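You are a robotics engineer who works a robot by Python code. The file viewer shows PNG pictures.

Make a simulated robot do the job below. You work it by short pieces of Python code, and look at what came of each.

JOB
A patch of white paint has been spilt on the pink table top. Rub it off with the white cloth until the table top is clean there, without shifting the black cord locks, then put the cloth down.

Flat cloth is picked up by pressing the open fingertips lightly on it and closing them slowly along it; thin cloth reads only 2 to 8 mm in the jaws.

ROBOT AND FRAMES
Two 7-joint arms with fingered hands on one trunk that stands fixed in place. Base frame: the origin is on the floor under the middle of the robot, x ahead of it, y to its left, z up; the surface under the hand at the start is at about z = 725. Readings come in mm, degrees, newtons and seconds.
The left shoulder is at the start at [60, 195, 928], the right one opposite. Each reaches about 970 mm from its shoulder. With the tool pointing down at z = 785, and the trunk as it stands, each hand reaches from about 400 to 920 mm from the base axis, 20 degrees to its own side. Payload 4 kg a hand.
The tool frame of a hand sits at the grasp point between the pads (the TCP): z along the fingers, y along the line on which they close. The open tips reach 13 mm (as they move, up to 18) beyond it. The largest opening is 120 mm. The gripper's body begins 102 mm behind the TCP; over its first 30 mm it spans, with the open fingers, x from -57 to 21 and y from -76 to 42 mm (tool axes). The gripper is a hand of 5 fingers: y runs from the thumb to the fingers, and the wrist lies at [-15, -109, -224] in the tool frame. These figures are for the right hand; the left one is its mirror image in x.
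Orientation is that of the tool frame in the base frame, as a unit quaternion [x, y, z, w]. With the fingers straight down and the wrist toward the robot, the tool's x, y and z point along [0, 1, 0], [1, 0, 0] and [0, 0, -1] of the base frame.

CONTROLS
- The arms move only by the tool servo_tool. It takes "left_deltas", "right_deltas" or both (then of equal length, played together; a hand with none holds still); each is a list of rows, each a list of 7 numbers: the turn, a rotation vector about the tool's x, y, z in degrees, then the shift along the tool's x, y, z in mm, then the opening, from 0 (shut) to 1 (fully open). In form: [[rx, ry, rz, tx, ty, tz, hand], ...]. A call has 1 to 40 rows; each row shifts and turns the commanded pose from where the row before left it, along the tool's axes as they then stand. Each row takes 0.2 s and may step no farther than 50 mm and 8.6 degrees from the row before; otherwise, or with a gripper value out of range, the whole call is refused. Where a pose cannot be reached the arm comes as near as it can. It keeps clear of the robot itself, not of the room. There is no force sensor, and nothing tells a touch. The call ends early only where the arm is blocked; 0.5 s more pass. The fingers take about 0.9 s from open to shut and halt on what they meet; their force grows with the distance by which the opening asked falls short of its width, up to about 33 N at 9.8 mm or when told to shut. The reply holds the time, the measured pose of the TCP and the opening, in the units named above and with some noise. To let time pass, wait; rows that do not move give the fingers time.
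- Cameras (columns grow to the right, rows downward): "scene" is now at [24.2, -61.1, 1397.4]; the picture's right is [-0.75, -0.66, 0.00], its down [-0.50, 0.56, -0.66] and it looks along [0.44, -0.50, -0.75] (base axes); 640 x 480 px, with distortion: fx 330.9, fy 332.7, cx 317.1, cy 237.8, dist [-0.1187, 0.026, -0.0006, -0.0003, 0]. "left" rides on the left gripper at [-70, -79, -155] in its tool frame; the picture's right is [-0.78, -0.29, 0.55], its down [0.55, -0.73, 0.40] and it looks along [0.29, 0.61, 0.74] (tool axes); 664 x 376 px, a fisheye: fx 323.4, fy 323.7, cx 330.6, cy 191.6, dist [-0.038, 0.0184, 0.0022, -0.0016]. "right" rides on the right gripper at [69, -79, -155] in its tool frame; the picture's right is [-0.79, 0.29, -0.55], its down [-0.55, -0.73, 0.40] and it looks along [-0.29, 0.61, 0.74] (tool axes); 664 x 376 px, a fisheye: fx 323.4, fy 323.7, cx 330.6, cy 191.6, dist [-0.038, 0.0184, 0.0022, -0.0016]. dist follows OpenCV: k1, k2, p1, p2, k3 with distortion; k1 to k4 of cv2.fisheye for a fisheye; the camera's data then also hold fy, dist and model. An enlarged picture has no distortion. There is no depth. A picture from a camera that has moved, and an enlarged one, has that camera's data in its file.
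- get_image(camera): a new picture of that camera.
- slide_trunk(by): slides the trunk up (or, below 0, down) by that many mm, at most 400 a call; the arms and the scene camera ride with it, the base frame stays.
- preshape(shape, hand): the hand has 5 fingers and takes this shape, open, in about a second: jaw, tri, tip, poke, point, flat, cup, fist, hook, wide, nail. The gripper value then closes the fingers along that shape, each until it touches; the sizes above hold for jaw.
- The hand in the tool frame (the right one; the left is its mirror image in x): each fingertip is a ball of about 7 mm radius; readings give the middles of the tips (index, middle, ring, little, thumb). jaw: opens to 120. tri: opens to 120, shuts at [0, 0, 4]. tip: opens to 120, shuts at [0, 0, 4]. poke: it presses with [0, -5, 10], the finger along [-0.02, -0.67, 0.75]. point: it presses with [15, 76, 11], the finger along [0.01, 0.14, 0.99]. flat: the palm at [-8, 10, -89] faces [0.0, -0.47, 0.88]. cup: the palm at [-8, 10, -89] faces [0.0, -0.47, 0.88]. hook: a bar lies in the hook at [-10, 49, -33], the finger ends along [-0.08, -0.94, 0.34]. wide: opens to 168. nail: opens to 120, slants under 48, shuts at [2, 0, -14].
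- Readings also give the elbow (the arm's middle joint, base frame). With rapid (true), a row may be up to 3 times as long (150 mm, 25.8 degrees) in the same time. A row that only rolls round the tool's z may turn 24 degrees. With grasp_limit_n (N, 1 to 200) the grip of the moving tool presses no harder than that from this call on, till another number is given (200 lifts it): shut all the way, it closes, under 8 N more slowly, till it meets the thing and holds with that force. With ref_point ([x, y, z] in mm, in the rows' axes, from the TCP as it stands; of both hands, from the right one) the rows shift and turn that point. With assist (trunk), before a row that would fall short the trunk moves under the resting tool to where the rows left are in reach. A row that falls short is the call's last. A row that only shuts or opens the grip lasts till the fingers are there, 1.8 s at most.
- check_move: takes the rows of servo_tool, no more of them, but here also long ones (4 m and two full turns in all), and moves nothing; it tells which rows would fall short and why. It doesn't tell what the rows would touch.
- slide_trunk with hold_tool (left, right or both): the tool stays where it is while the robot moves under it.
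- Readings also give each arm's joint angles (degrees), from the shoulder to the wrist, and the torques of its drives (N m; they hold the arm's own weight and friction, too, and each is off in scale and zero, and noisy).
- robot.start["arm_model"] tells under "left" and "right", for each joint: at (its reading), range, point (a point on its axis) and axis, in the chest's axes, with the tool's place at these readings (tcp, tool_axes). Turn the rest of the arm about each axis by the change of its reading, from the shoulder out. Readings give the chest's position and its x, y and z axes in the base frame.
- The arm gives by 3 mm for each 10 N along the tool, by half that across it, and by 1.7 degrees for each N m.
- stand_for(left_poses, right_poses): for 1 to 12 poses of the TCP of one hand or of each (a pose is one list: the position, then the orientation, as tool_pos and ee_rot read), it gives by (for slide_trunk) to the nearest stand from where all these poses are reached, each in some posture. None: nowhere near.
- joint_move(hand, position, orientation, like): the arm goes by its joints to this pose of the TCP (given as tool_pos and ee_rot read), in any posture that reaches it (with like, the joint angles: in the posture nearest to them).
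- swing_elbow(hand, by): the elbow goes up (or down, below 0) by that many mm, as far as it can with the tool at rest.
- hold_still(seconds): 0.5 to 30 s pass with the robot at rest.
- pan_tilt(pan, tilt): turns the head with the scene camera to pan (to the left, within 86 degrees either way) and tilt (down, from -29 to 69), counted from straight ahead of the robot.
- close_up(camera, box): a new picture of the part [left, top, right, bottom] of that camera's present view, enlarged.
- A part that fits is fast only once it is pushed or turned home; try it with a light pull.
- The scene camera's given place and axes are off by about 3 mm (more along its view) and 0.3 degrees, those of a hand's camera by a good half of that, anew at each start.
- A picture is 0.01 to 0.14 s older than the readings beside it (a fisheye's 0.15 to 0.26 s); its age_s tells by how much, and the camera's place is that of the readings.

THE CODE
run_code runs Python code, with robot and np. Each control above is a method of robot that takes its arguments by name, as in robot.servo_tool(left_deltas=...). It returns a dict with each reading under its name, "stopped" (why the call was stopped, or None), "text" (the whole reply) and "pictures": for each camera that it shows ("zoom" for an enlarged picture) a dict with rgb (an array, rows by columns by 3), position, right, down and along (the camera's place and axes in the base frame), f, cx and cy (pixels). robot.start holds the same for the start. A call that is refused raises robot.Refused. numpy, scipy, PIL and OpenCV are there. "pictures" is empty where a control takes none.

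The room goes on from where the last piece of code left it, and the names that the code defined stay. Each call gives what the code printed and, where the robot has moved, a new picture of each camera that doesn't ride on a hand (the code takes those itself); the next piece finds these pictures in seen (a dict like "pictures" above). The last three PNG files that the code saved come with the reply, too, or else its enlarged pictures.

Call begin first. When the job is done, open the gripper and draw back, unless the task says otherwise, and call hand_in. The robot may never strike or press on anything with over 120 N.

Request:
begin()

```text
The code runs in /workdir/runs/start0.
clock: 0.0
left_tool_pos: [623.8, -26.9, 979.0]
left_ee_rot: [0.707, 0.707, -0.001, 0.0]
left_opening: 119.7
left_shape: jaw
left_fingertips: [[-6.3, 67.0, 4.7], [11.2, 66.4, 5.5], [27.8, 68.1, -0.1], [43.1, 68.5, -18.5], [-0.1, -67.0, 2.3]]
left_joint angles: [-75.7, 46.5, -60.9, 85.0, 7.6, 42.4, 22.6]
left_joint torques: [-5.32, -13.67, -3.02, -9.55, -1.23, -0.79, -0.05]
left_elbow: [160.8, 37.1, 1230.4]
right_tool_pos: [366.3, -438.4, 941.5]
right_ee_rot: [0.706, 0.708, -0.001, -0.001]
right_opening: 119.7
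right_shape: jaw
right_fingertips: [[5.6, 67.0, 4.9], [-11.5, 65.7, 4.9], [-27.5, 68.1, 0.3], [-42.3, 69.2, -17.7], [-0.3, -66.4, 2.5]]
right_joint angles: [35.3, -23.7, 7.6, 122.9, 7.6, 39.4, -38.1]
right_joint torques: [-0.71, -7.21, 2.74, -8.82, -0.45, -0.73, -0.05]
right_elbow: [-25.5, -248.9, 1270.1]
trunk travel left (down, up): [-350.0, 240.0]
chest position: [1.1, -2.9, 927.7]
chest axes: [[1.0, -0.0002, -0.001], [0.0002, 1.0, 0.0012], [0.001, -0.0012, 1.0]]
head pan, tilt: [-48.4, 48.3]
at 0 s; pictures: scene
```

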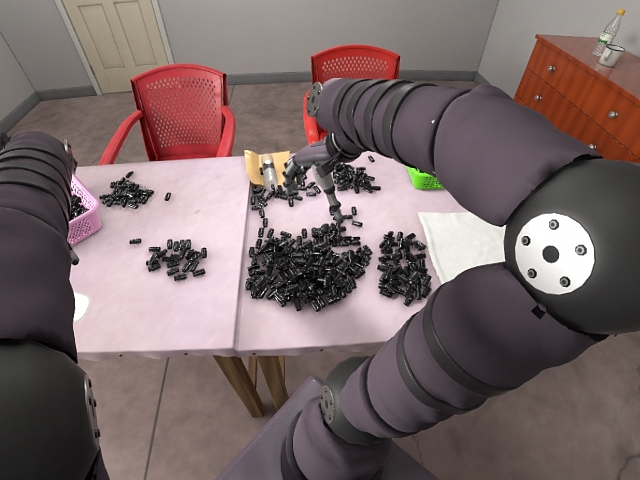

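```python
from PIL import Image
import json
print({k:(v if k not in('pictures',) else list(v.keys())) for k,v in robot.start.items() if k!='text'})
def save(p,name):
    Image.fromarray(p['rgb']).save(name)
for c in ['left','right']:
    r=robot.get_image(camera=c)
    p=r['pictures'][c]
    print({k:v for k,v in p.items() if k!='rgb'})
    save(p,c+'.png')
```

```text
{'stopped': None, 'clock': 0.0, 'left_tool_pos': [623.8, -26.9, 979.0], 'left_ee_rot': [0.707, 0.707, -0.001, 0.0], 'left_opening': 119.7, 'left_shape': 'jaw', 'left_fingertips': [[-6.3, 67.0, 4.7], [11.2, 66.4, 5.5], [27.8, 68.1, -0.1], [43.1, 68.5, -18.5], [-0.1, -67.0, 2.3]], 'left_joint angles': [-75.7, 46.5, -60.9, 85.0, 7.6, 42.4, 22.6], 'left_joint torques': [-5.32, -13.67, -3.02, -9.55, -1.23, -0.79, -0.05], 'left_elbow': [160.8, 37.1, 1230.4], 'right_tool_pos': [366.3, -438.4, 941.5], 'right_ee_rot': [0.706, 0.708, -0.001, -0.001], 'right_opening': 119.7, 'right_shape': 'jaw', 'right_fingertips': [[5.6, 67.0, 4.9], [-11.5, 65.7, 4.9], [-27.5, 68.1, 0.3], [-42.3, 69.2, -17.7], [-0.3, -66.4, 2.5]], 'right_joint angles': [35.3, -23.7, 7.6, 122.9, 7.6, 39.4, -38.1], 'right_joint torques': [-0.71, -7.21, 2.74, -8.82, -0.45, -0.73, -0.05], 'right_elbow': [-25.5, -248.9, 1270.1], 'trunk travel left (down, up)': [-350.0, 240.0], 'chest position': [1.1, -2.9, 927.7], 'chest axes': [[1.0, -0.0002, -0.001], [0.0002, 1.0, 0.0012], [0.001, -0.0012, 1.0]], 'head pan, tilt': [-48.4, 48.3], 'pictures': ['scene', 'right', 'left'], 'arm_model': {'left': {'at': [-75.74, 46.49, -60.88, 85.02, 7.57, 42.35, 22.63], 'range': [[-129.0, 129.0], [-84.0, 118.0], [-147.0, 147.0], [2.0, 147.0], [-164.0, 164.0], [-115.0, 115.0], [-172.0, 172.0]], 'point': [[59.2, 138.6, -155.9], [59.1, 195.7, 0.1], [77.9, 151.0, 94.0], [156.7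, 38.2, 302.1], [266.9, -6.4, 312.1], [513.3, -9.1, 275.4], [555.5, -9.2, 219.6]], 'axis': [[-0.0009, 0.344, 0.939], [0.9693, 0.2312, -0.0837], [-0.1777, 0.4232, -0.8885], [0.3232, 0.8778, 0.3535], [-0.9414, 0.2602, 0.2146], [0.3077, 0.9231, 0.2305], [-0.6026, 0.0016, 0.798]], 'slides': [False, False, False, False, False, False, False], 'tcp': [622.1, -24.5, 51.9], 'tool_axes': [[0.0006, 1.0, -0.0015], [1.0, -0.0006, 0.001], [0.001, -0.0015, -1.0]]}, 'right': {'at': [35.32, -23.68, 7.63, 122.87, 7.65, 39.42, -38.08], 'range': [[-129.0, 129.0], [-84.0, 118.0], [-147.0, 147.0], [2.0, 147.0], [-164.0, 164.0], [-115.0, 115.0], [-172.0, 172.0]], 'point': [[59.2, -136.7, -155.6], [59.1, -193.5, 0.6], [24.3, -203.5, 99.9], [-25.9, -246.8, 340.4], [78.2, -304.9, 339.3], [254.3, -450.2, 239.5], [296.5, -450.3, 183.7]], 'axis': [[0.0009, 0.3418, -0.9398], [0.5779, 0.7668, 0.2794], [-0.3287, -0.0948, 0.9397], [0.4737, 0.8442, 0.2508], [0.8647, -0.3916, -0.3147], [0.4917, 0.7881, 0.3704], [0.6026, -0.0009, -0.7981]], 'slides': [False, False, False, False, False, False, False], 'tcp': [363.1, -435.5, 15.9], 'tool_axes': [[-0.0006, 1.0, -0.0016], [1.0, 0.0006, 0.0009], [0.0009, -0.0016, -1.0]]}}}
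{'position': array([ 545.4,  -97. , 1134.7]), 'right': array([-0.2929, -0.7839, -0.5473]), 'down': array([-0.7346,  0.551 , -0.3961]), 'along': array([ 0.6121,  0.286 , -0.7372]), 'f': 323.4, 'cx': 330.6, 'cy': 191.6, 'fy': 323.7, 'dist': array([-0.038 ,  0.0184,  0.0022, -0.0016]), 'model': 'fisheye', 'age_s': 0.23}
{'position': array([ 287.4, -369.3, 1096.9]), 'right': array([ 0.2928, -0.7855,  0.5453]), 'down': array([-0.7355, -0.5494, -0.3966]), 'along': array([ 0.6111, -0.2849, -0.7386]), 'f': 323.4, 'cx': 330.6, 'cy': 191.6, 'fy': 323.7, 'dist': array([-0.038 ,  0.0184,  0.0022, -0.0016]), 'model': 'fisheye', 'age_s': 0.216}
at 0 s; pictures: left.png, right.png
```

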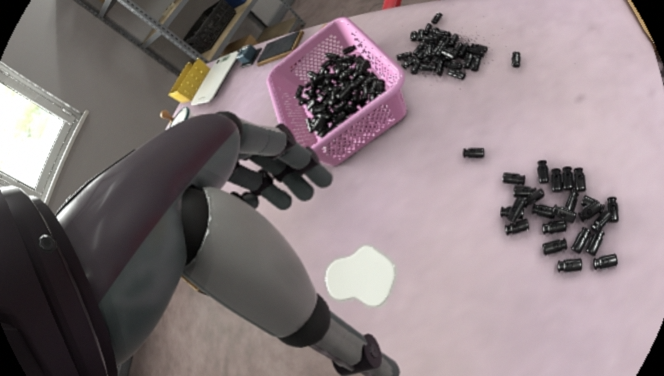

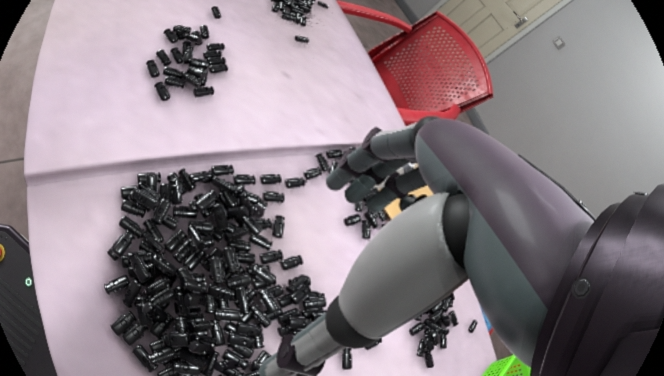

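```python
import cv2
from scipy.spatial.transform import Rotation as R
np.set_printoptions(precision=1,suppress=True)
def ray(p,u,v):
    K=np.array([[p['f'],0,p['cx']],[0,p.get('fy',p['f']),p['cy']],[0,0,1.]])
    pt=np.array([[[u,v]]],float)
    d=p.get('dist',None)
    if d is None or len(d)==0:
        x,y=(u-p['cx'])/p['f'],(v-p['cy'])/p.get('fy',p['f'])
    elif p.get('model')=='fisheye':
        x,y=cv2.fisheye.undistortPoints(pt,K,np.array(d,float))[0,0]
    else:
        x,y=cv2.undistortPointsIter(pt,K,np.array(d,float),None,None,(cv2.TERM_CRITERIA_COUNT|cv2.TERM_CRITERIA_EPS,50,1e-8))[0,0]
    w=x*np.array(p['right'])+y*np.array(p['down'])+np.array(p['along'])
    return w/np.linalg.norm(w)
def hit(p,u,v,z=725):
    w=ray(p,u,v);o=np.array(p['position'],float)
    return o+w*(z-o[2])/w[2]
def proj(p,P):
    P=np.atleast_2d(np.array(P,float))-np.array(p['position'])
    C=np.stack([P@np.array(p['right']),P@np.array(p['down']),P@np.array(p['along'])],1)
    K=np.array([[p['f'],0,p['cx']],[0,p.get('fy',p['f']),p['cy']],[0,0,1.]])
    d=p.get('dist',None)
    if d is None or len(d)==0:
        return np.stack([C[:,0]/C[:,2]*K[0,0]+K[0,2],C[:,1]/C[:,2]*K[1,1]+K[1,2]],1)
    if p.get('model')=='fisheye':
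        r=np.hypot(C[:,0],C[:,1]);th=np.arctan2(r,C[:,2]);d=np.array(d)
        td=th*(1+d[0]*th**2+d[1]*th**4+d[2]*th**6+d[3]*th**8)
        s=td/np.maximum(r,1e-9)
        return np.stack([C[:,0]*s*K[0,0]+K[0,2],C[:,1]*s*K[1,1]+K[1,2]],1)
    return cv2.projectPoints(C.reshape(-1,1,3),np.zeros(3),np.zeros(3),K,np.array(d,float))[0][:,0]
def ortho(p,x0,x1,y0,y1,z=725,s=1.0,grid=50):
    # top view: up = +x, left = +y
    xs=np.arange(x1,x0,-1/s);ys=np.arange(y1,y0,-1/s)
    X,Y=np.meshgrid(xs,ys,indexing='ij')
    P=np.stack([X.ravel(),Y.ravel(),np.full(X.size,z)],1)
    uv=proj(p,P).astype(np.float32)
    Q=P-np.array(p['position']); c=(Q@np.array(p['along']))/np.linalg.norm(Q,axis=1)
    uv[c<(0.3 if p.get('model')=='fisheye' else 0.55)]=-10
    im=cv2.remap(p['rgb'],uv[:,0].reshape(X.shape),uv[:,1].reshape(X.shape),cv2.INTER_CUBIC)
    if grid:
        im=im.copy()
        for x in range(int(np.ceil(x0/grid))*grid,int(x1),grid):
            r=int((x1-x)*s); cv2.line(im,(0,r),(8,r),(255,255,0),1); cv2.putText(im,str(x),(9,r+4),0,0.35,(255,255,0),1)
            for y in range(int(np.ceil(y0/grid))*grid,int(y1),grid):
                cv2.circle(im,(int((y1-y)*s),r),1,(0,120,255),-1)
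        for y in range(int(np.ceil(y0/grid))*grid,int(y1),grid):
            cc=int((y1-y)*s); cv2.line(im,(cc,0),(cc,8),(255,255,0),1); cv2.putText(im,str(y),(cc-12,20),0,0.35,(255,255,0),1)
    return im
S0=robot.start['pictures']['scene'];L0=robot.start['pictures']['left'];R0=robot.start['pictures']['right']
print({k:v for k,v in S0.items() if k!='rgb'})
print('paint',hit(L0,361,276),hit(S0,80,305))
print('cloth',hit(S0,419,213),hit(S0,442,283),hit(S0,500,213))
print('edge',hit(S0,80,352),hit(S0,380,343))
Image.fromarray(ortho(S0,-400,1100,-1200,500,s=0.6,grid=100)).save('o.png')
r=robot.pan_tilt(pan=-80,tilt=50); print(r['text'])
S1=robot.get_image(camera='scene')['pictures']['scene'];save(S1,'s1.png')
r=robot.pan_tilt(pan=0,tilt=50)
S2=robot.get_image(camera='scene')['pictures']['scene']
```

```text
{'position': array([  24.2,  -61.1, 1397.4]), 'right': array([-0.7, -0.7,  0. ]), 'down': array([-0.5,  0.6, -0.7]), 'along': array([ 0.4, -0.5, -0.7]), 'f': 330.9, 'cx': 317.1, 'cy': 237.8, 'fy': 332.7, 'dist': array([-0.1,  0. , -0. , -0. ,  0. ]), 'model': 'radial', 'age_s': 0.03}
paint [722.1  66.6 725. ] [708.3  38.5 725. ]
cloth [ 260.5 -780.6  725. ] [  91.5 -601.8  725. ] [  72.1 -951.1  725. ]
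edge [589.4  89.8 725. ] [ 119.9 -372.8  725. ]
clock: 1.4
left_tool_pos: [623.8, -27.1, 979.0]
left_ee_rot: [0.707, 0.707, 0.0, -0.001]
left_opening: 119.7
left_shape: jaw
left_fingertips: [[-6.3, 67.0, 4.7], [11.2, 66.4, 5.5], [27.8, 68.1, -0.1], [43.1, 68.5, -18.5], [-0.1, -67.0, 2.3]]
left_joint angles: [-75.6, 46.6, -60.7, 84.7, 7.5, 42.5, 22.7]
left_joint torques: [-5.58, -13.71, -3.13, -9.39, -1.26, -0.82, -0.06]
left_elbow: [159.5, 33.5, 1228.2]
right_tool_pos: [365.9, -438.0, 941.2]
right_ee_rot: [0.706, 0.708, 0.0, -0.002]
right_opening: 119.7
right_shape: jaw
right_fingertips: [[5.6, 67.0, 4.9], [-11.5, 65.7, 4.9], [-27.5, 68.1, 0.3], [-42.3, 69.2, -17.7], [-0.3, -66.4, 2.5]]
right_joint angles: [35.3, -23.6, 7.6, 122.8, 7.6, 39.5, -38.1]
right_joint torques: [-0.73, -7.48, 2.71, -8.78, -0.45, -0.68, -0.03]
right_elbow: [-25.5, -248.9, 1270.1]
trunk travel left (down, up): [-350.0, 240.0]
chest position: [1.3, -0.8, 926.7]
chest axes: [[1.0, 0.0, -0.001], [0.0, 1.0, 0.0012], [0.001, -0.0012, 1.0]]
head pan, tilt: [-80.1, 50.0]
at 3 s; pictures: scene, o.png, s1.png
```

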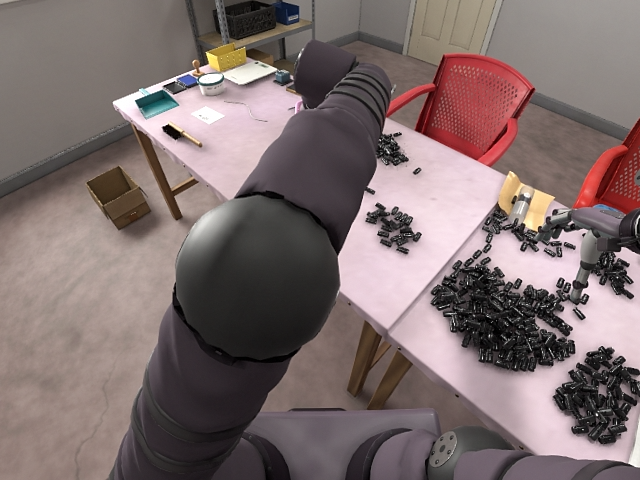

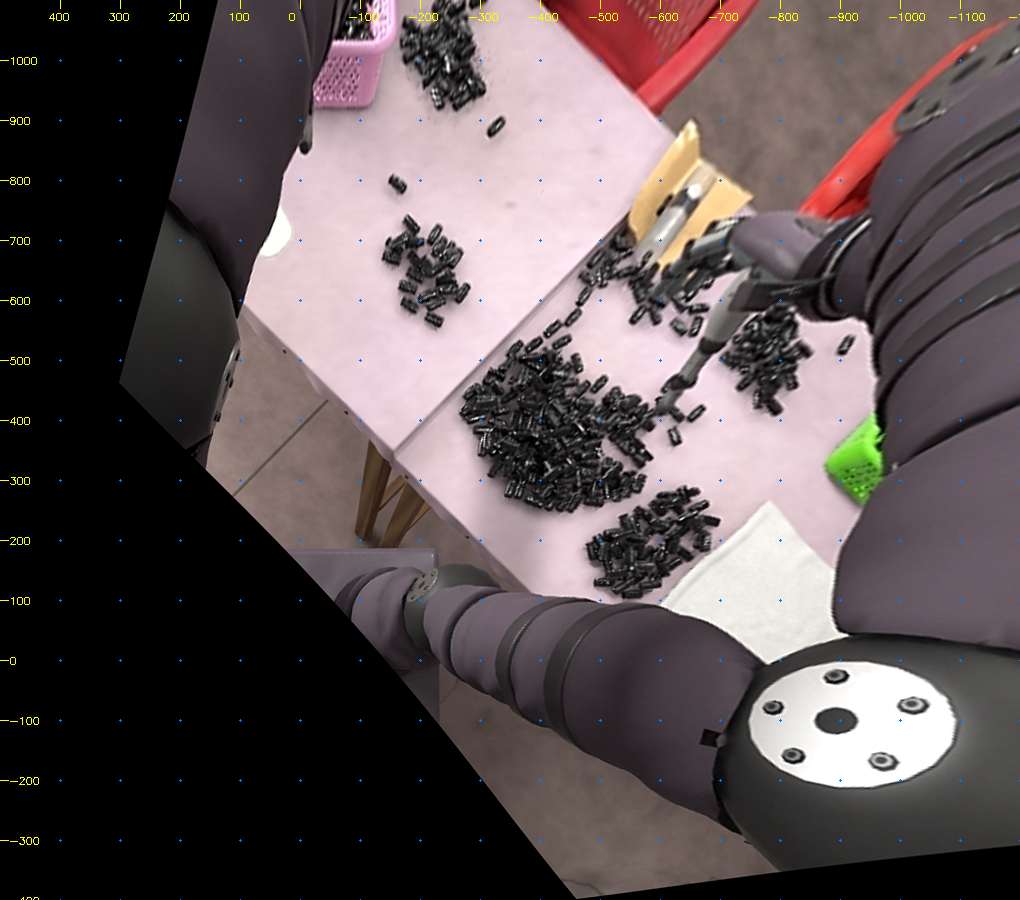

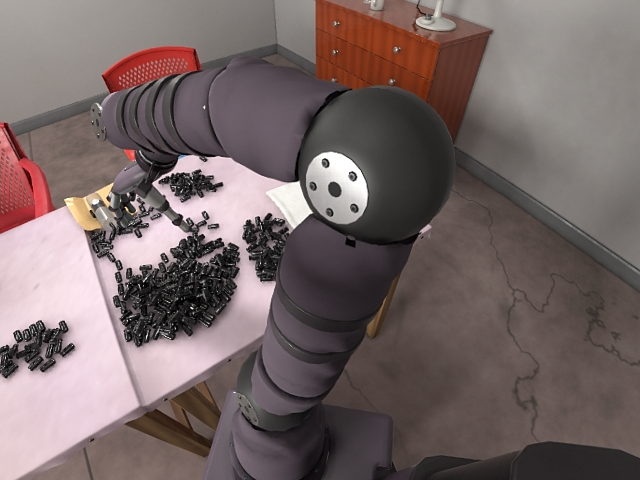

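```python
np.set_printoptions(precision=2,suppress=True)
last={}
def upd(r):
    for k,v in r.items():
        if k not in('text','pictures'): last[k]=v
    return r
upd(r)
def pose(h):
    return np.array(last[h+'_tool_pos'],float),R.from_quat(last[h+'_ee_rot'])
Rdown=R.from_matrix(np.array([[0,1,0],[1,0,0],[0,0,-1.]]).T)
def yaw(a): return R.from_euler('z',a,degrees=True)*Rdown
grip={'left':1.0,'right':1.0}
def mkrows(p0,R0_,way,step=40,astep=7,g=1.0):
    rows=[];p=np.array(p0,float);Rc=R0_
    for w in way:
        p1=np.array(w[0],float);R1=w[1] if w[1] is not None else Rc
        g1=w[2] if len(w)>2 and w[2] is not None else g
        st=w[3] if len(w)>3 else step
        rv=(Rc.inv()*R1).as_rotvec()
        n=max(1,int(np.ceil(np.linalg.norm(p1-p)/st-1e-9)),int(np.ceil(np.degrees(np.linalg.norm(rv))/astep-1e-9)))
        dp=(p1-p)/n
        for i in range(n):
            t=Rc.inv().apply(dp)
            rows.append([*np.degrees(rv/n),*t,g+(g1-g)*(i+1)/n])
            Rc=Rc*R.from_rotvec(rv/n)
        p=p1;g=g1
    return [[float(x) for x in r] for r in rows],p,Rc,g
def show(h):
    p,Rr=pose(h)
    print(h,'t=%.1f'%last['clock'],'pos',p,'y',Rr.apply([0,1,0]),'z',Rr.apply([0,0,1]),'open',last[h+'_opening'],'stopped',last.get('stopped'))
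    print('   j',last[h+'_joint angles'],'tq',last[h+'_joint torques'],'elb',last[h+'_elbow'],'chest',last['chest position'])
cmd={}
def go(h,way,step=40,astep=7,fromcmd=False,check=False,**kw):
    p,Rr=cmd[h] if fromcmd else pose(h)
    rows,p1,R1,g=mkrows(p,Rr,way,step,astep,grip[h])
    if check:
        print(robot.check_move(**{h+'_deltas':rows[:40]})['text']);return
    for i in range(0,len(rows),40):
        r=upd(robot.servo_tool(**{h+'_deltas':rows[i:i+40]},**kw))
        if r['stopped']: print('STOP',r['text']);break
    cmd[h]=(p1,R1);grip[h]=g
    show(h)
    return r
def pic(c,name=None):
    r=upd(robot.get_image(camera=c));p=r['pictures'][c]
    if name: save(p,name)
    return p
def zoom(c,box,name=None):
    r=robot.close_up(camera=c,box=[int(b) for b in box]);p=r['pictures']['zoom']
    if name: save(p,name)
    return p
go('left',[([520,350,1000],yaw(0))],check=True)
go('left',[([520,350,1000],yaw(0))])
upd(robot.pan_tilt(pan=0,tilt=48))
S3=pic('scene');L1=pic('left','left.png')
uv=proj(S3,[720,65,725])[0];print(uv)
Z1=zoom('scene',[uv[0]-80,uv[1]-60,uv[0]+80,uv[1]+60],'z.png')
```

```text
every row is in reach
left fingertips at the last pose, as now bent (base frame): [[587.0, 345.0, 994.0], [587.0, 362.0, 994.0], [588.0, 379.0, 999.0], [589.0, 394.0, 1017.0], [453.0, 351.0, 997.0]]
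left t=6.3 pos [519.2 348.6 998.1] y [1. 0. 0.] z [ 0. -0. -1.] open 119.7 stopped None
   j [-103.7, 14.6, -114.5, 105.9, 2.7, 40.0, -14.9] tq [-4.26, 7.91, 2.4, -10.21, -0.78, -0.73, -0.11] elb [74.3, 239.0, 1278.8] chest [1.1, 0.1, 928.7]
[293.95 220.3 ]
at 7 s; pictures: scene, left.png, z.png
```

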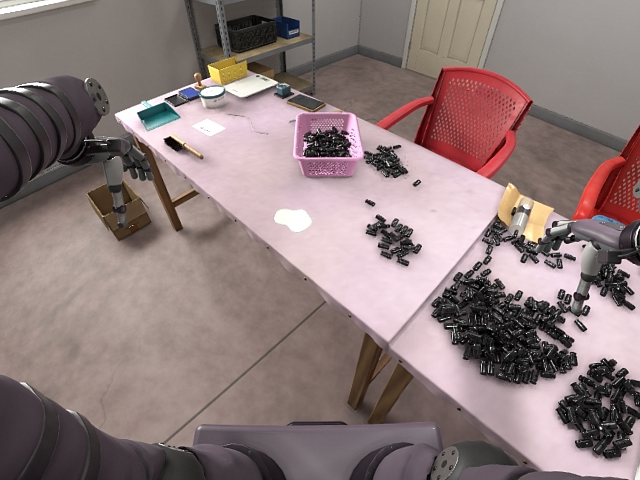

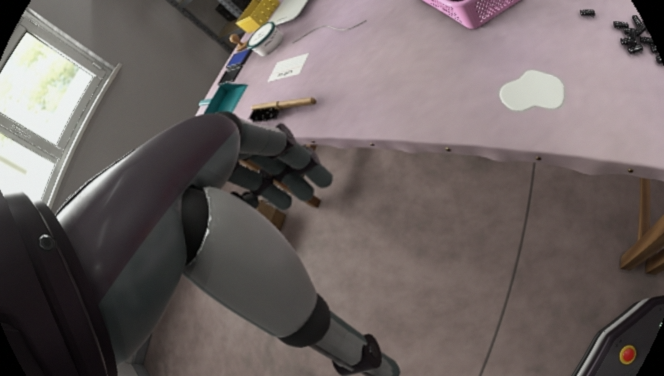

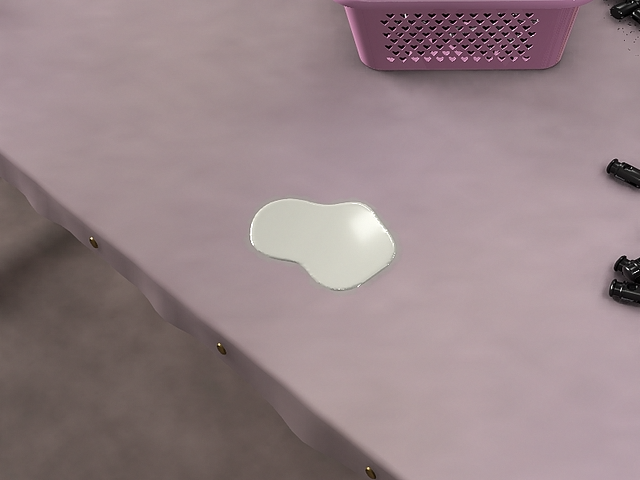

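```python
def tri(obs):
    A=np.zeros((3,3));b=np.zeros(3)
    for p,u,v in obs:
        w=ray(p,u,v);M=np.eye(3)-np.outer(w,w);A+=M;b+=M@np.array(p['position'])
    X=np.linalg.solve(A,b)
    return X,[float(np.linalg.norm(np.cross(X-np.array(p['position']),ray(p,u,v)))) for p,u,v in obs]
def paintmask(p,z,x0=620,x1=820,y0=-40,y1=170):
    im=ortho(p,x0,x1,y0,y1,z=z,s=2,grid=0).astype(float)
    g=im[...,1]-0.5*(im[...,0]+im[...,2])
    m=(g>-4)&(im[...,1]>130)
    n,lab,st,ce=cv2.connectedComponentsWithStats(m.astype(np.uint8))
    k=1+np.argmax(st[1:,4]); 
    return lab==k,np.array([x1-ce[k][1]/2,y1-ce[k][0]/2]),st[k,4]/4
for z in [715,720,725,730,735]:
    print(z,[ (paintmask(p,z)[1],paintmask(p,z)[2]) for p in (L0,L1,Z1)])
Image.fromarray(np.hstack([ortho(p,600,850,-60,190,s=1.6) for p in (L0,L1,Z1)])).save('o.png')
Image.fromarray(ortho(S3,400,1150,-450,450,s=1.1)).save('o2.png')
go('right',[([300,-520,1000],yaw(-50))],check=True)
```

```text
715 [(array([727.01,  73.6 ]), np.float64(8853.25)), (array([733.85,  47.42]), np.float64(8830.25)), (array([734.32,  67.46]), np.float64(7720.5))]
720 [(array([724.84,  71.56]), np.float64(8648.0)), (array([730.52,  50.07]), np.float64(8636.0)), (array([729.3 ,  66.95]), np.float64(7609.5))]
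725 [(array([722.68,  69.53]), np.float64(8438.0)), (array([727.15,  52.69]), np.float64(8435.75)), (array([724.3 ,  66.47]), np.float64(7490.5))]
730 [(array([720.52,  67.49]), np.float64(8228.25)), (array([723.83,  55.32]), np.float64(8242.5)), (array([719.27,  65.95]), np.float64(7381.5))]
735 [(array([718.37,  65.48]), np.float64(8029.25)), (array([720.49,  57.99]), np.float64(8048.5)), (array([714.28,  65.48]), np.float64(7271.0))]
every row is in reach
right fingertips at the last pose, as now bent (base frame): [[347.0, -568.0, 996.0], [334.0, -579.0, 996.0], [321.0, -590.0, 1001.0], [310.0, -601.0, 1019.0], [256.0, -469.0, 998.0]]
at 7 s; pictures: scene, o.png, o2.png
```

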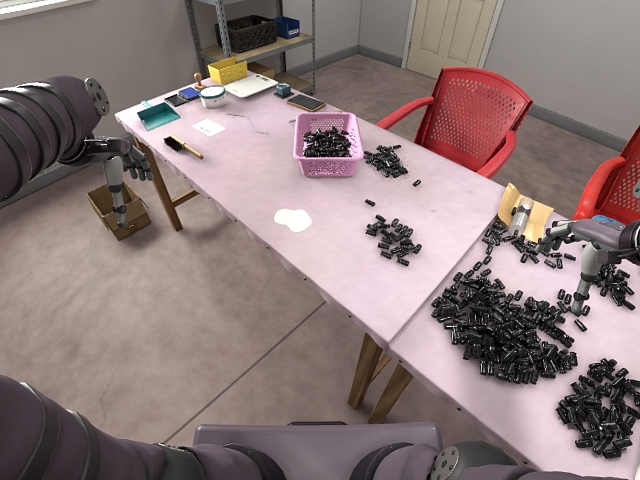

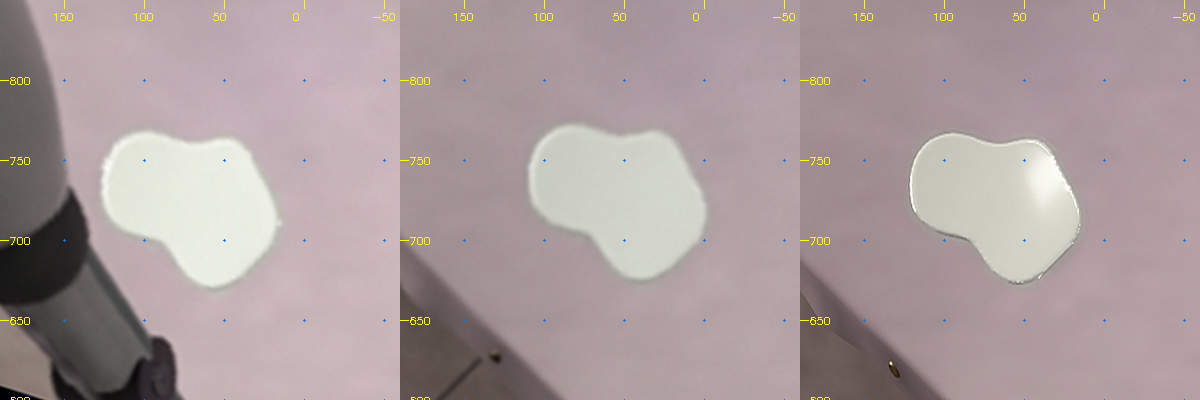

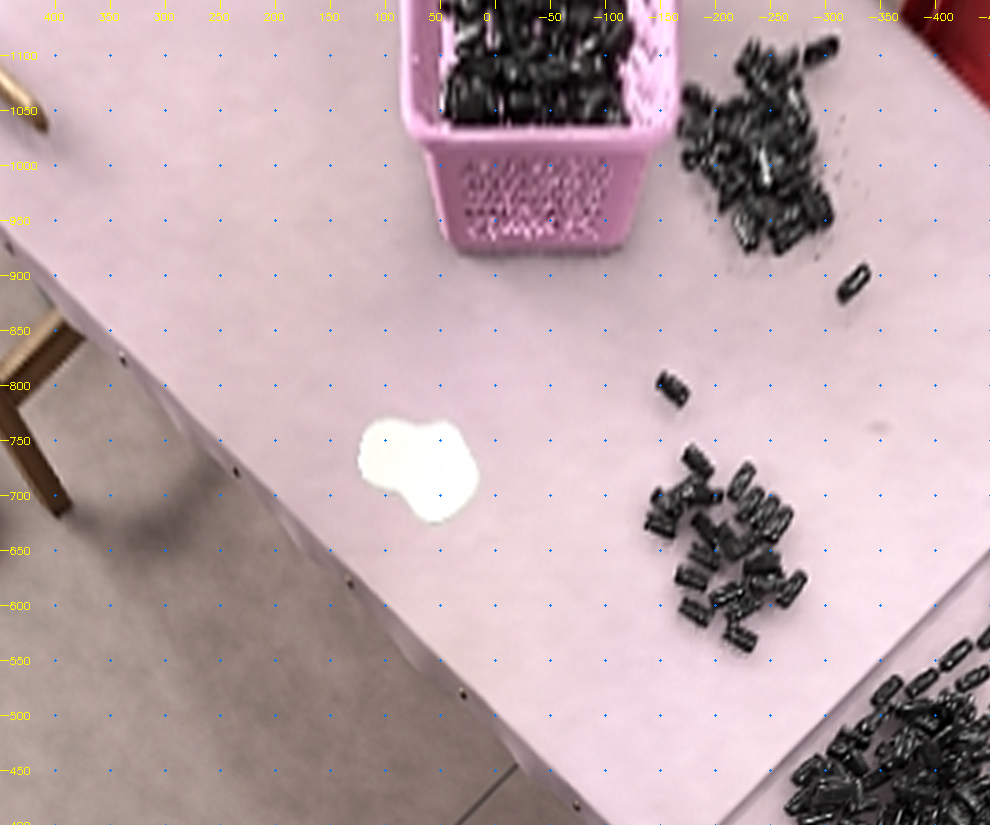

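```python
go('right',[([250,-530,1000],yaw(-60))])
R1=pic('right','right.png')
upd(robot.pan_tilt(pan=-75,tilt=45))
S4=pic('scene')
Image.fromarray(ortho(R1,-300,500,-1250,-350,s=1)).save('o.png')
```

```text
right t=9.8 pos [ 249.2 -530.1  999.4] y [ 0.5  -0.87  0.01] z [ 0.01 -0.   -1.  ] open 119.8 stopped None
   j [75.2, -38.4, 23.6, 124.4, -2.3, 37.9, 8.5] tq [-0.15, -5.49, 0.14, -9.08, -1.08, -1.01, -0.04] elb [25.0, -118.8, 1271.6] chest [1.0, 0.3, 928.2]
at 12 s; pictures: scene, right.png, o.png
```

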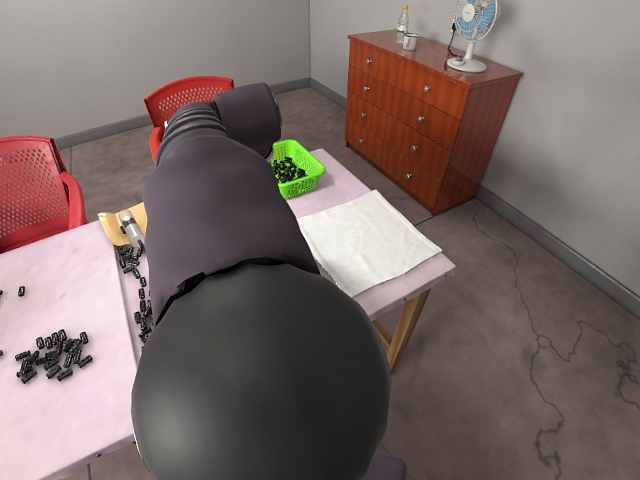

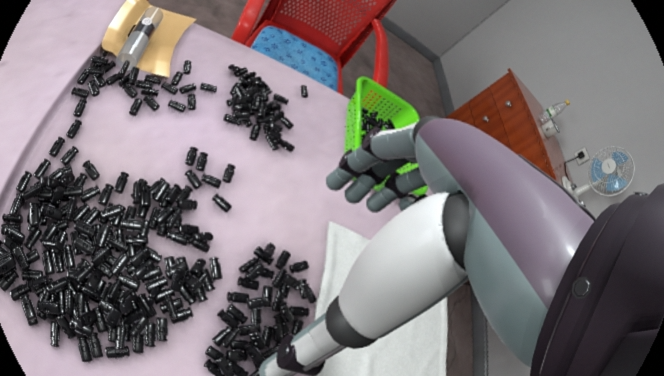

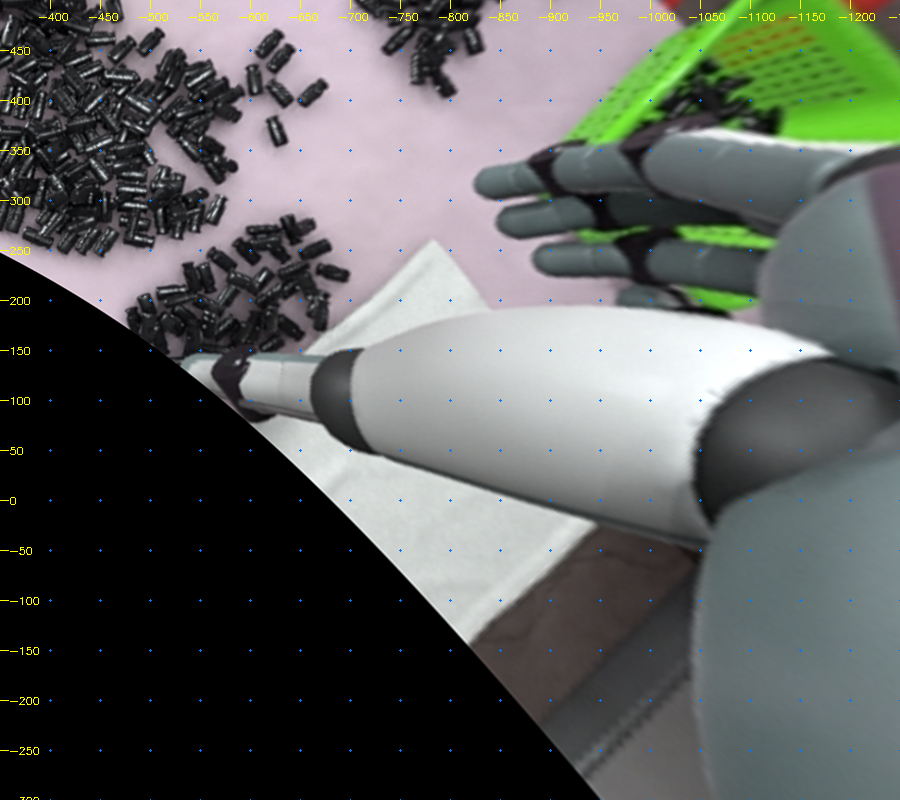

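```python
for uv in [(376,190),(442,250),(353,297),(297,218),(456,266),(322,149)]: print(uv,hit(S4,*uv))
print('corner',tri([(S0,419,213),(R1,329,222),(S1,266,192)]))
Z2=zoom('scene',[270,160,470,310],'z.png')
Image.fromarray(ortho(S4,-250,450,-1200,-400,s=1.2)).save('o.png')
# height by ortho agreement around isolated locks
for z in [715,725,735,745]:
    a=[ortho(p,250,560,-760,-520,z=z,s=1.5) for p in (S0,R0,R1)]
Image.fromarray(np.hstack([ortho(p,300,700,-760,-480,z=730,s=1.3) for p in (S0,R0,R1)])).save('o2.png')
```

```text
(376, 190) [   34.55 -1003.34   725.  ]
(442, 250) [-186.48 -776.31  725.  ]
(353, 297) [  29.12 -555.78  725.  ]
(297, 218) [ 250.12 -797.02  725.  ]
(456, 266) [-224.82 -725.34  725.  ]
(322, 149) [  279.1  -1215.53   725.  ]
corner (array([ 259.93, -776.48,  729.32]), [0.8792306561528629, 1.0610522619315907, 1.3226631790976497])
at 12 s; pictures: z.png, o.png, o2.png
```

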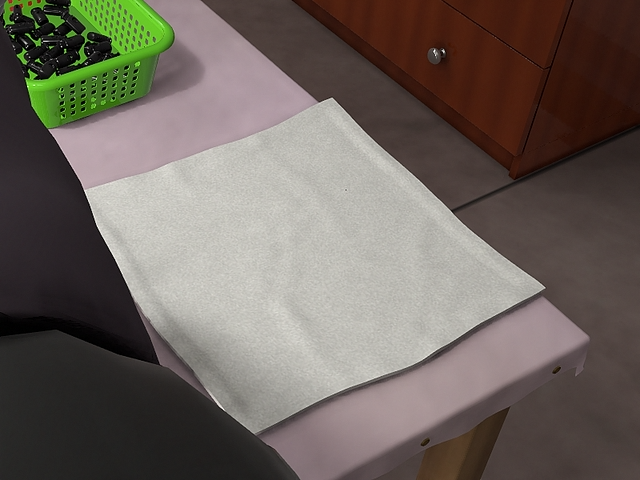

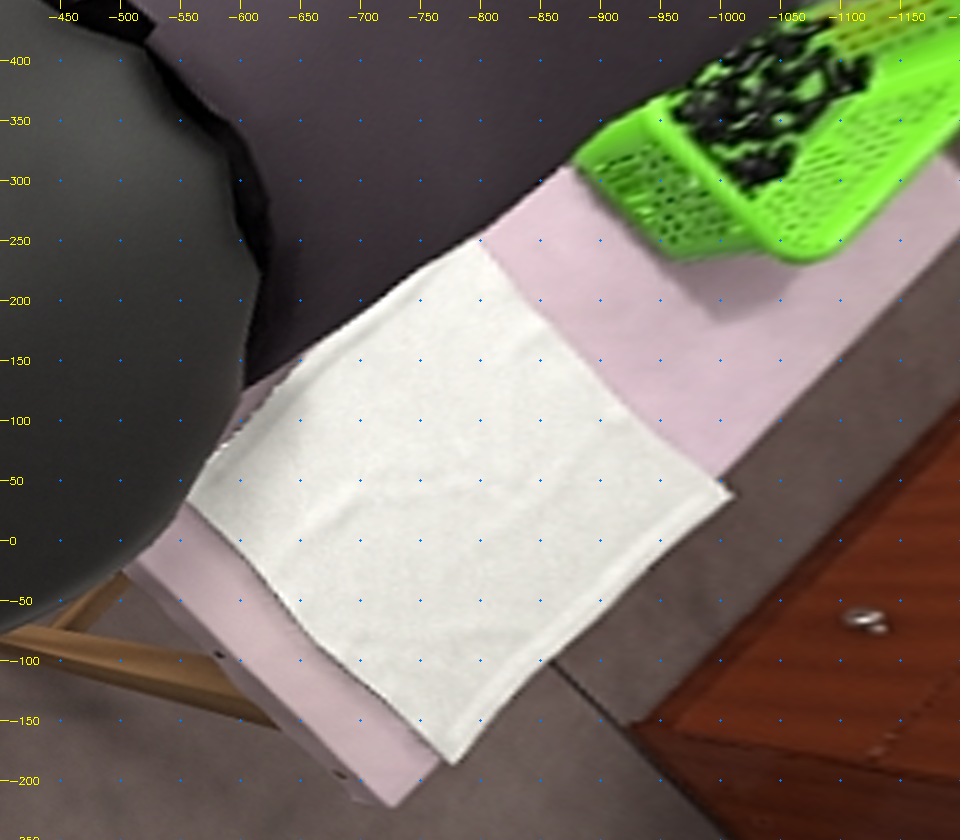

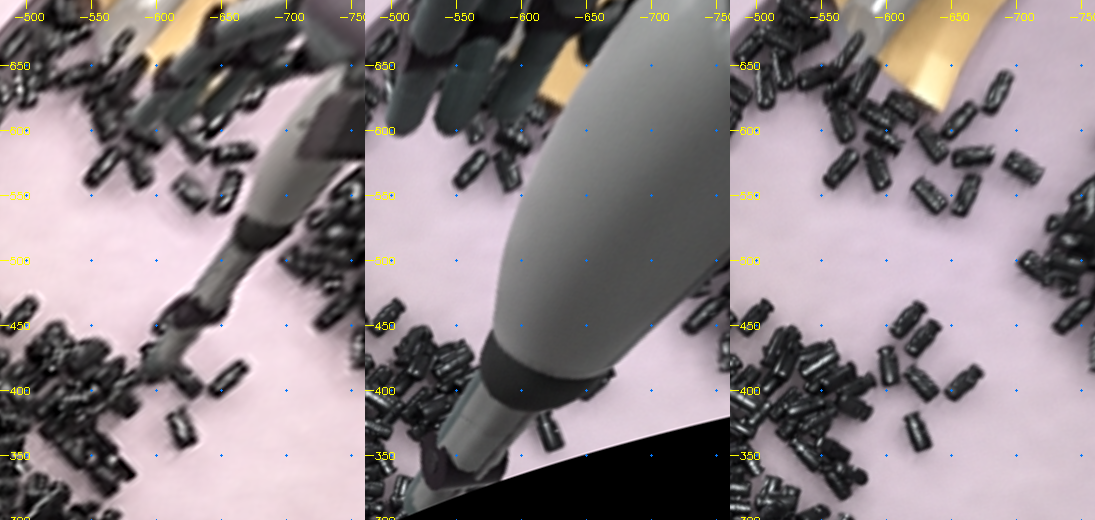

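```python
go('right',[([100,-680,950],yaw(-100)),([0,-750,880],yaw(-135)),([0,-750,735],yaw(-135))],check=True)
go('right',[([100,-720,950],yaw(-70)),([0,-815,880],yaw(-45)),([0,-815,735],yaw(-45))],check=True)
prof=[]
for g in [0.9,0.8,0.7,0.6,0.5,0.4,0.3,0.2,0.1,0.0,1.0]:
    r=upd(robot.servo_tool(right_deltas=[[0,0,0,0,0,0,g]]))
    print(g,r['right_opening'],r['right_fingertips'],r['right_tool_pos'])
    prof.append((g,np.array(r['right_fingertips'])))
```

```text
every row is in reach
right fingertips at the last pose, as now bent (base frame): [[-44.0, -801.0, 731.0], [-56.0, -789.0, 731.0], [-69.0, -777.0, 736.0], [-80.0, -767.0, 754.0], [46.0, -702.0, 734.0]]
every row is in reach
right fingertips at the last pose, as now bent (base frame): [[50.0, -858.0, 731.0], [38.0, -869.0, 731.0], [26.0, -882.0, 736.0], [17.0, -893.0, 754.0], [-49.0, -767.0, 734.0]]
0.9 108.3 [[5.8, 61.6, 5.0], [-10.6, 60.9, 4.9], [-26.7, 61.7, 0.3], [-43.5, 65.4, -17.1], [0.9, -62.0, 2.7]] [249.2, -530.0, 999.2]
0.8 96.4 [[5.4, 55.2, 5.1], [-11.9, 55.5, 3.8], [-27.6, 56.3, 0.0], [-43.4, 59.3, -14.8], [0.1, -55.0, 4.7]] [249.2, -530.0, 999.2]
0.7 84.5 [[6.4, 49.5, 5.0], [-11.3, 49.4, 5.2], [-25.9, 50.1, -1.2], [-42.6, 52.6, -15.0], [-0.2, -50.0, 3.5]] [249.2, -530.0, 999.2]
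0.6 71.6 [[6.3, 42.0, 4.9], [-11.0, 42.7, 5.2], [-27.4, 44.0, 0.0], [-43.1, 47.1, -15.6], [-0.7, -43.3, 3.7]] [249.2, -530.0, 999.2]
0.5 59.6 [[6.4, 35.6, 4.9], [-10.8, 37.9, 4.5], [-26.8, 38.3, -0.4], [-43.2, 40.5, -15.1], [0.4, -36.9, 4.0]] [249.2, -530.0, 999.2]
0.4 48.4 [[5.5, 30.7, 4.7], [-10.8, 31.1, 4.8], [-27.4, 31.3, 0.0], [-43.5, 35.3, -14.6], [-0.3, -32.2, 4.2]] [249.2, -530.0, 999.2]
0.3 35.6 [[6.2, 25.1, 4.5], [-10.4, 25.6, 5.1], [-26.3, 25.6, 0.1], [-42.3, 28.4, -14.8], [1.0, -26.2, 4.0]] [249.2, -530.0, 999.2]
0.2 24.1 [[6.6, 19.2, 5.1], [-11.3, 18.2, 4.5], [-26.5, 20.4, 0.4], [-43.5, 21.8, -14.7], [-0.9, -19.4, 3.9]] [249.2, -530.0, 999.2]
0.1 12.1 [[5.6, 13.3, 5.0], [-10.8, 12.5, 5.2], [-27.3, 13.8, -0.2], [-42.5, 16.1, -14.8], [0.5, -14.5, 4.1]] [249.2, -530.0, 999.2]
0.0 0.0 [[6.6, 3.8, 5.3], [-10.5, 3.0, 3.4], [-27.5, 4.1, -0.2], [-43.2, 5.9, -14.3], [-0.8, -0.2, 2.1]] [249.2, -530.0, 999.2]
1.0 112.5 [[5.3, 67.6, 4.8], [-11.5, 67.5, 5.0], [-27.9, 67.9, -0.7], [-42.3, 65.0, -16.0], [0.6, -66.9, 1.5]] [247.6, -531.4, 999.2]
at 23 s; pictures: scene
```

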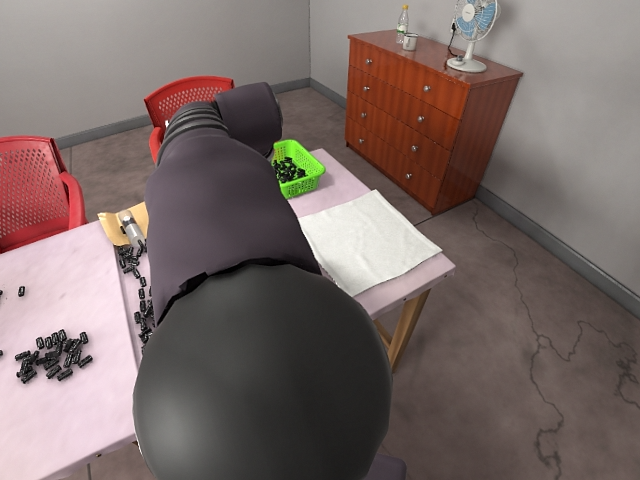

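```python
grip['right']=1.0
go('right',[([100,-680,950],yaw(-100),1.0),([-3,-748,850],yaw(-135),0.85)])
R2=pic('right','right.png')
Image.fromarray(ortho(R2,-250,450,-1100,-400,z=729,s=1.2)).save('o.png')
```

```text
right t=28.6 pos [  -2.7 -747.1  851.5] y [-0.71 -0.7  -0.  ] z [ 0. -0. -1.] open 105.0 stopped None
   j [118.0, -2.7, 32.6, 115.7, -56.0, 33.7, 94.6] tq [0.35, -14.83, -0.28, -7.74, -0.83, -0.05, -0.09] elb [71.5, -338.2, 1250.0] chest [0.8, -0.4, 928.7]
at 29 s; pictures: scene, right.png, o.png
```

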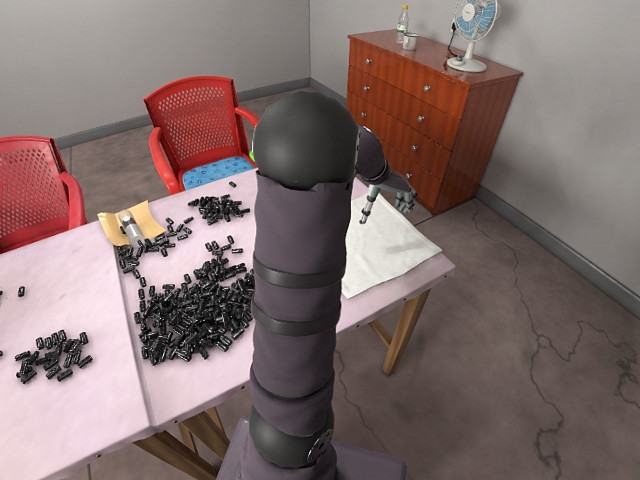

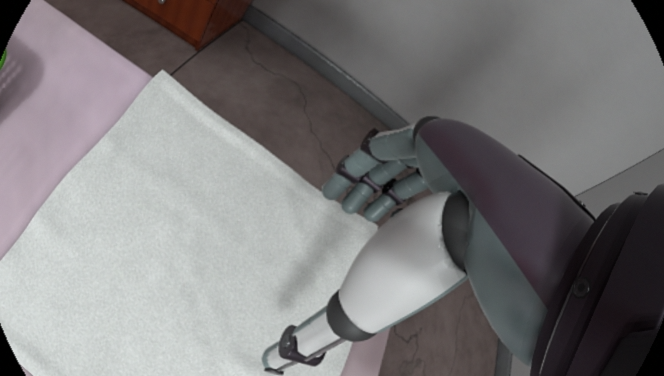

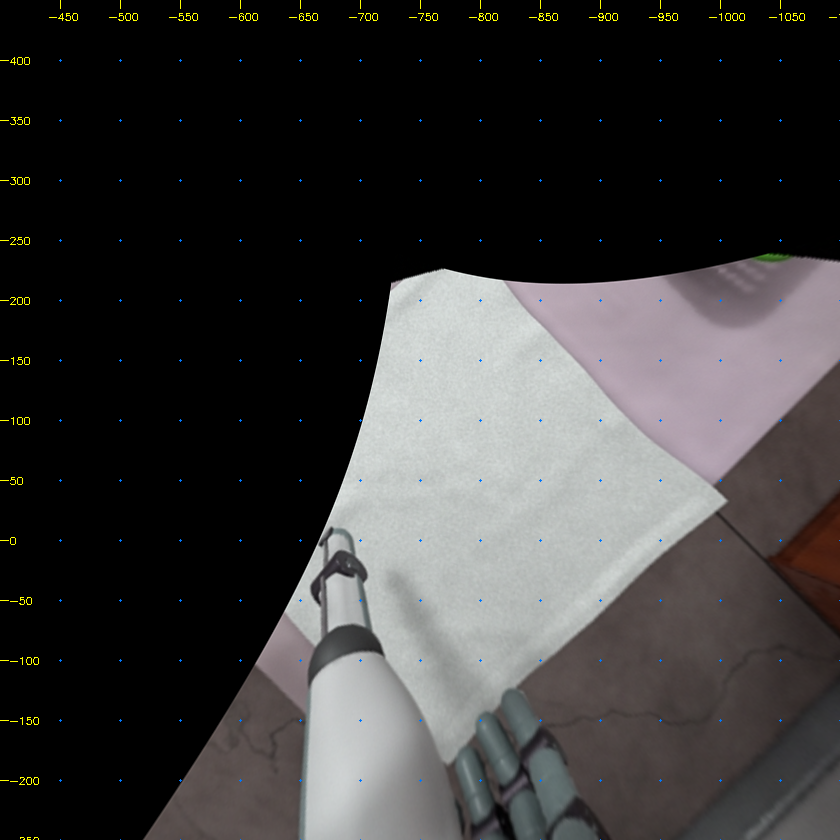

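```python
go('right',[([-3,-748,770],yaw(-135)),([-3,-748,750],yaw(-135),None,10)])
def rel(h,d,g=None,**kw):
    p,Rr=pose(h)
    if g is not None: grip[h]=g
    t=Rr.inv().apply(d)
    r=upd(robot.servo_tool(**{h+'_deltas':[[0,0,0,*map(float,t),grip[h]]]},**kw))
    return r
for i in range(6):
    r=rel('right',[0,0,-2])
    print(r['right_tool_pos'],r['right_joint torques'],[t[2] for t in r['right_fingertips']],r['right_opening'],r['stopped'])
R3=pic('right','right.png')
```

```text
right t=30.1 pos [  -1.9 -745.2  749.8] y [-0.71 -0.7   0.  ] z [-0.01  0.01 -1.  ] open 105.0 stopped None
   j [110.2, 7.6, 23.4, 121.8, -84.5, 30.0, 121.8] tq [0.42, -16.42, 0.21, -6.42, -0.55, 0.54, -0.01] elb [46.3, -392.6, 1225.0] chest [0.7, -1.2, 927.1]
[-3.7, -746.3, 749.3] [1.17, -16.5, 0.22, -6.37, -0.56, 0.38, 0.0] [5.1, 4.6, 0.8, -12.2, 4.1] 105.0 None
[-3.5, -745.6, 747.3] [0.41, -16.55, 0.25, -6.68, -0.55, 0.45, -0.01] [5.1, 4.6, 0.8, -12.2, 4.1] 104.9 None
[-3.6, -746.2, 744.1] [0.49, -16.56, 0.24, -6.28, -0.55, 0.43, -0.01] [5.1, 4.6, 0.8, -12.2, 4.1] 104.9 None
[-3.7, -745.6, 742.6] [0.8, -16.93, 0.52, -6.37, -0.43, 0.48, -0.04] [5.5, 5.2, 0.1, -14.0, 4.9] 104.1 None
[-3.9, -746.8, 740.0] [0.6, -16.01, 0.47, -5.18, -0.37, 0.38, -0.03] [5.4, 4.7, 0.2, -14.9, 3.8] 92.3 None
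[-3.9, -746.6, 740.8] [0.64, -14.64, 0.52, -4.4, -0.03, 0.14, -0.15] [5.4, 4.7, -0.2, -14.9, 3.6] 91.9 None
at 34 s; pictures: scene, right.png
```

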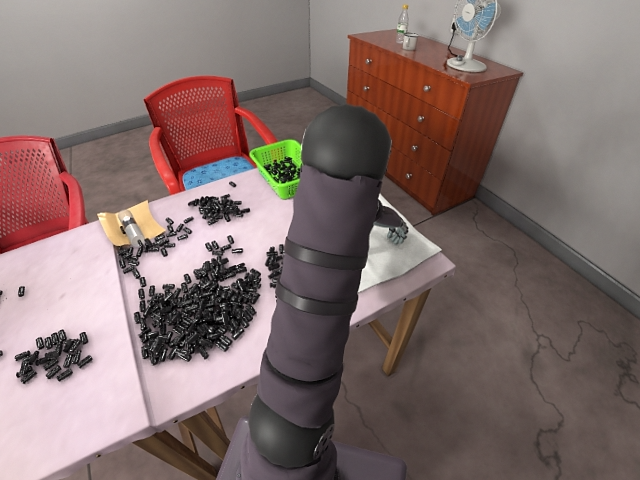

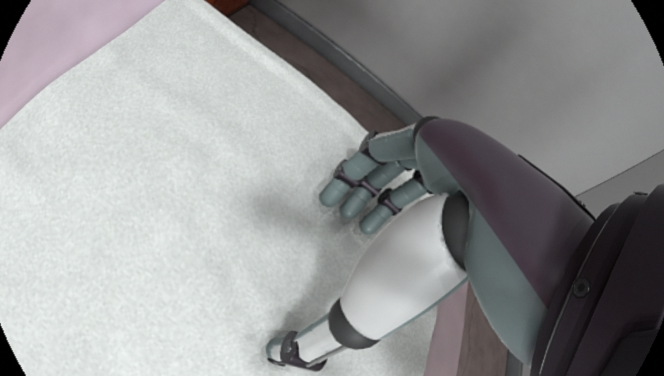

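```python
rows=[[0,0,0,0,0,1.0,0.85]]+[[0,0,0,0,0,0,float(g)] for g in np.linspace(0.81,0,20)]+[[0,0,0,0,0,0,0]]*3
r=upd(robot.servo_tool(right_deltas=rows));grip['right']=0
show('right');print(r['right_fingertips'])
R4=pic('right','right.png')
Z=zoom('scene',[320,170,470,290],'z.png')
```

```text
right t=42.6 pos [  -4.8 -745.2  739.5] y [-0.71 -0.71  0.  ] z [-0.01  0.   -1.  ] open 0.0 stopped None
   j [110.1, 8.8, 22.6, 122.1, -87.7, 29.4, 124.8] tq [0.04, -14.02, 1.15, -5.01, -0.21, -0.21, -0.05] elb [43.0, -394.6, 1219.1] chest [0.4, -0.1, 928.5]
[[7.6, 5.0, 4.0], [-9.6, 4.1, 4.8], [-27.1, -0.6, 0.5], [-42.6, 3.0, -14.5], [2.7, -13.5, 4.1]]
at 43 s; pictures: scene, right.png, z.png
```

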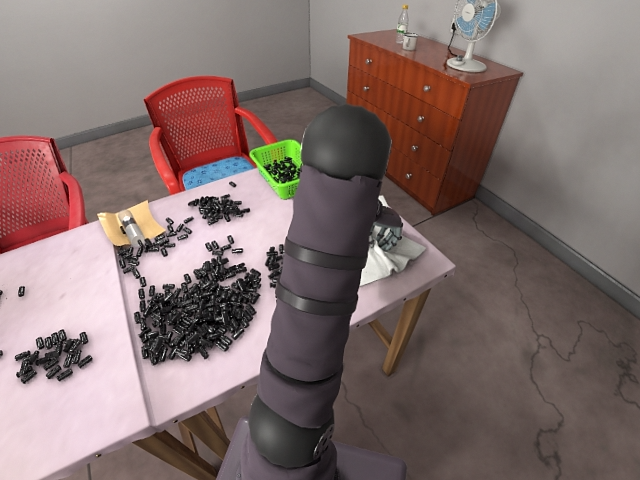

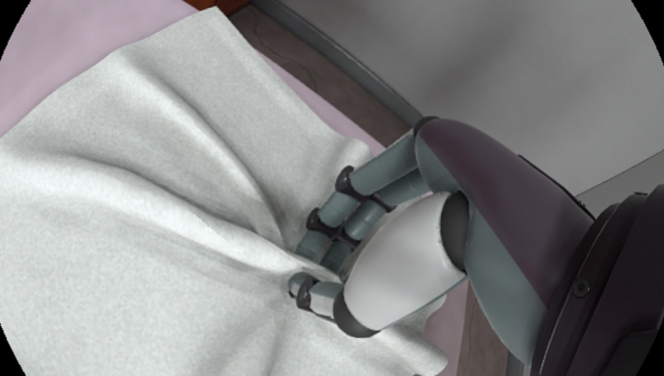

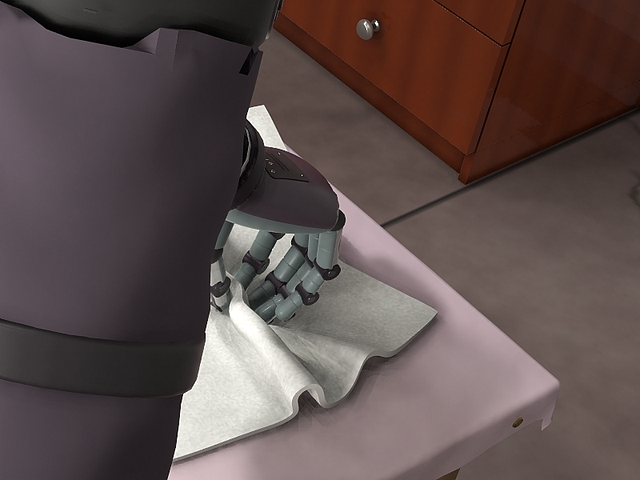

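```python
go('right',[([-4,-746,780],yaw(-135),0,8),([-4,-746,860],yaw(-135),0,15)])
print(last['right_fingertips'])
R5=pic('right','right.png')
Z=zoom('scene',[300,150,480,310],'z.png')
```

```text
right t=45.6 pos [  -2.5 -747.5  855.7] y [-0.71 -0.71  0.  ] z [-0.  0. -1.] open 0.0 stopped None
   j [107.3, -2.9, 22.5, 115.1, -55.6, 35.3, 93.3] tq [0.32, -15.96, -0.45, -8.13, -0.84, 0.08, -0.09] elb [67.4, -335.3, 1251.7] chest [0.5, -0.6, 928.4]
[[6.9, 3.6, 5.2], [-12.7, 2.0, 4.7], [-27.2, -1.5, 0.0], [-42.6, 3.0, -14.5], [2.2, -14.0, 3.6]]
at 46 s; pictures: scene, right.png, z.png
```

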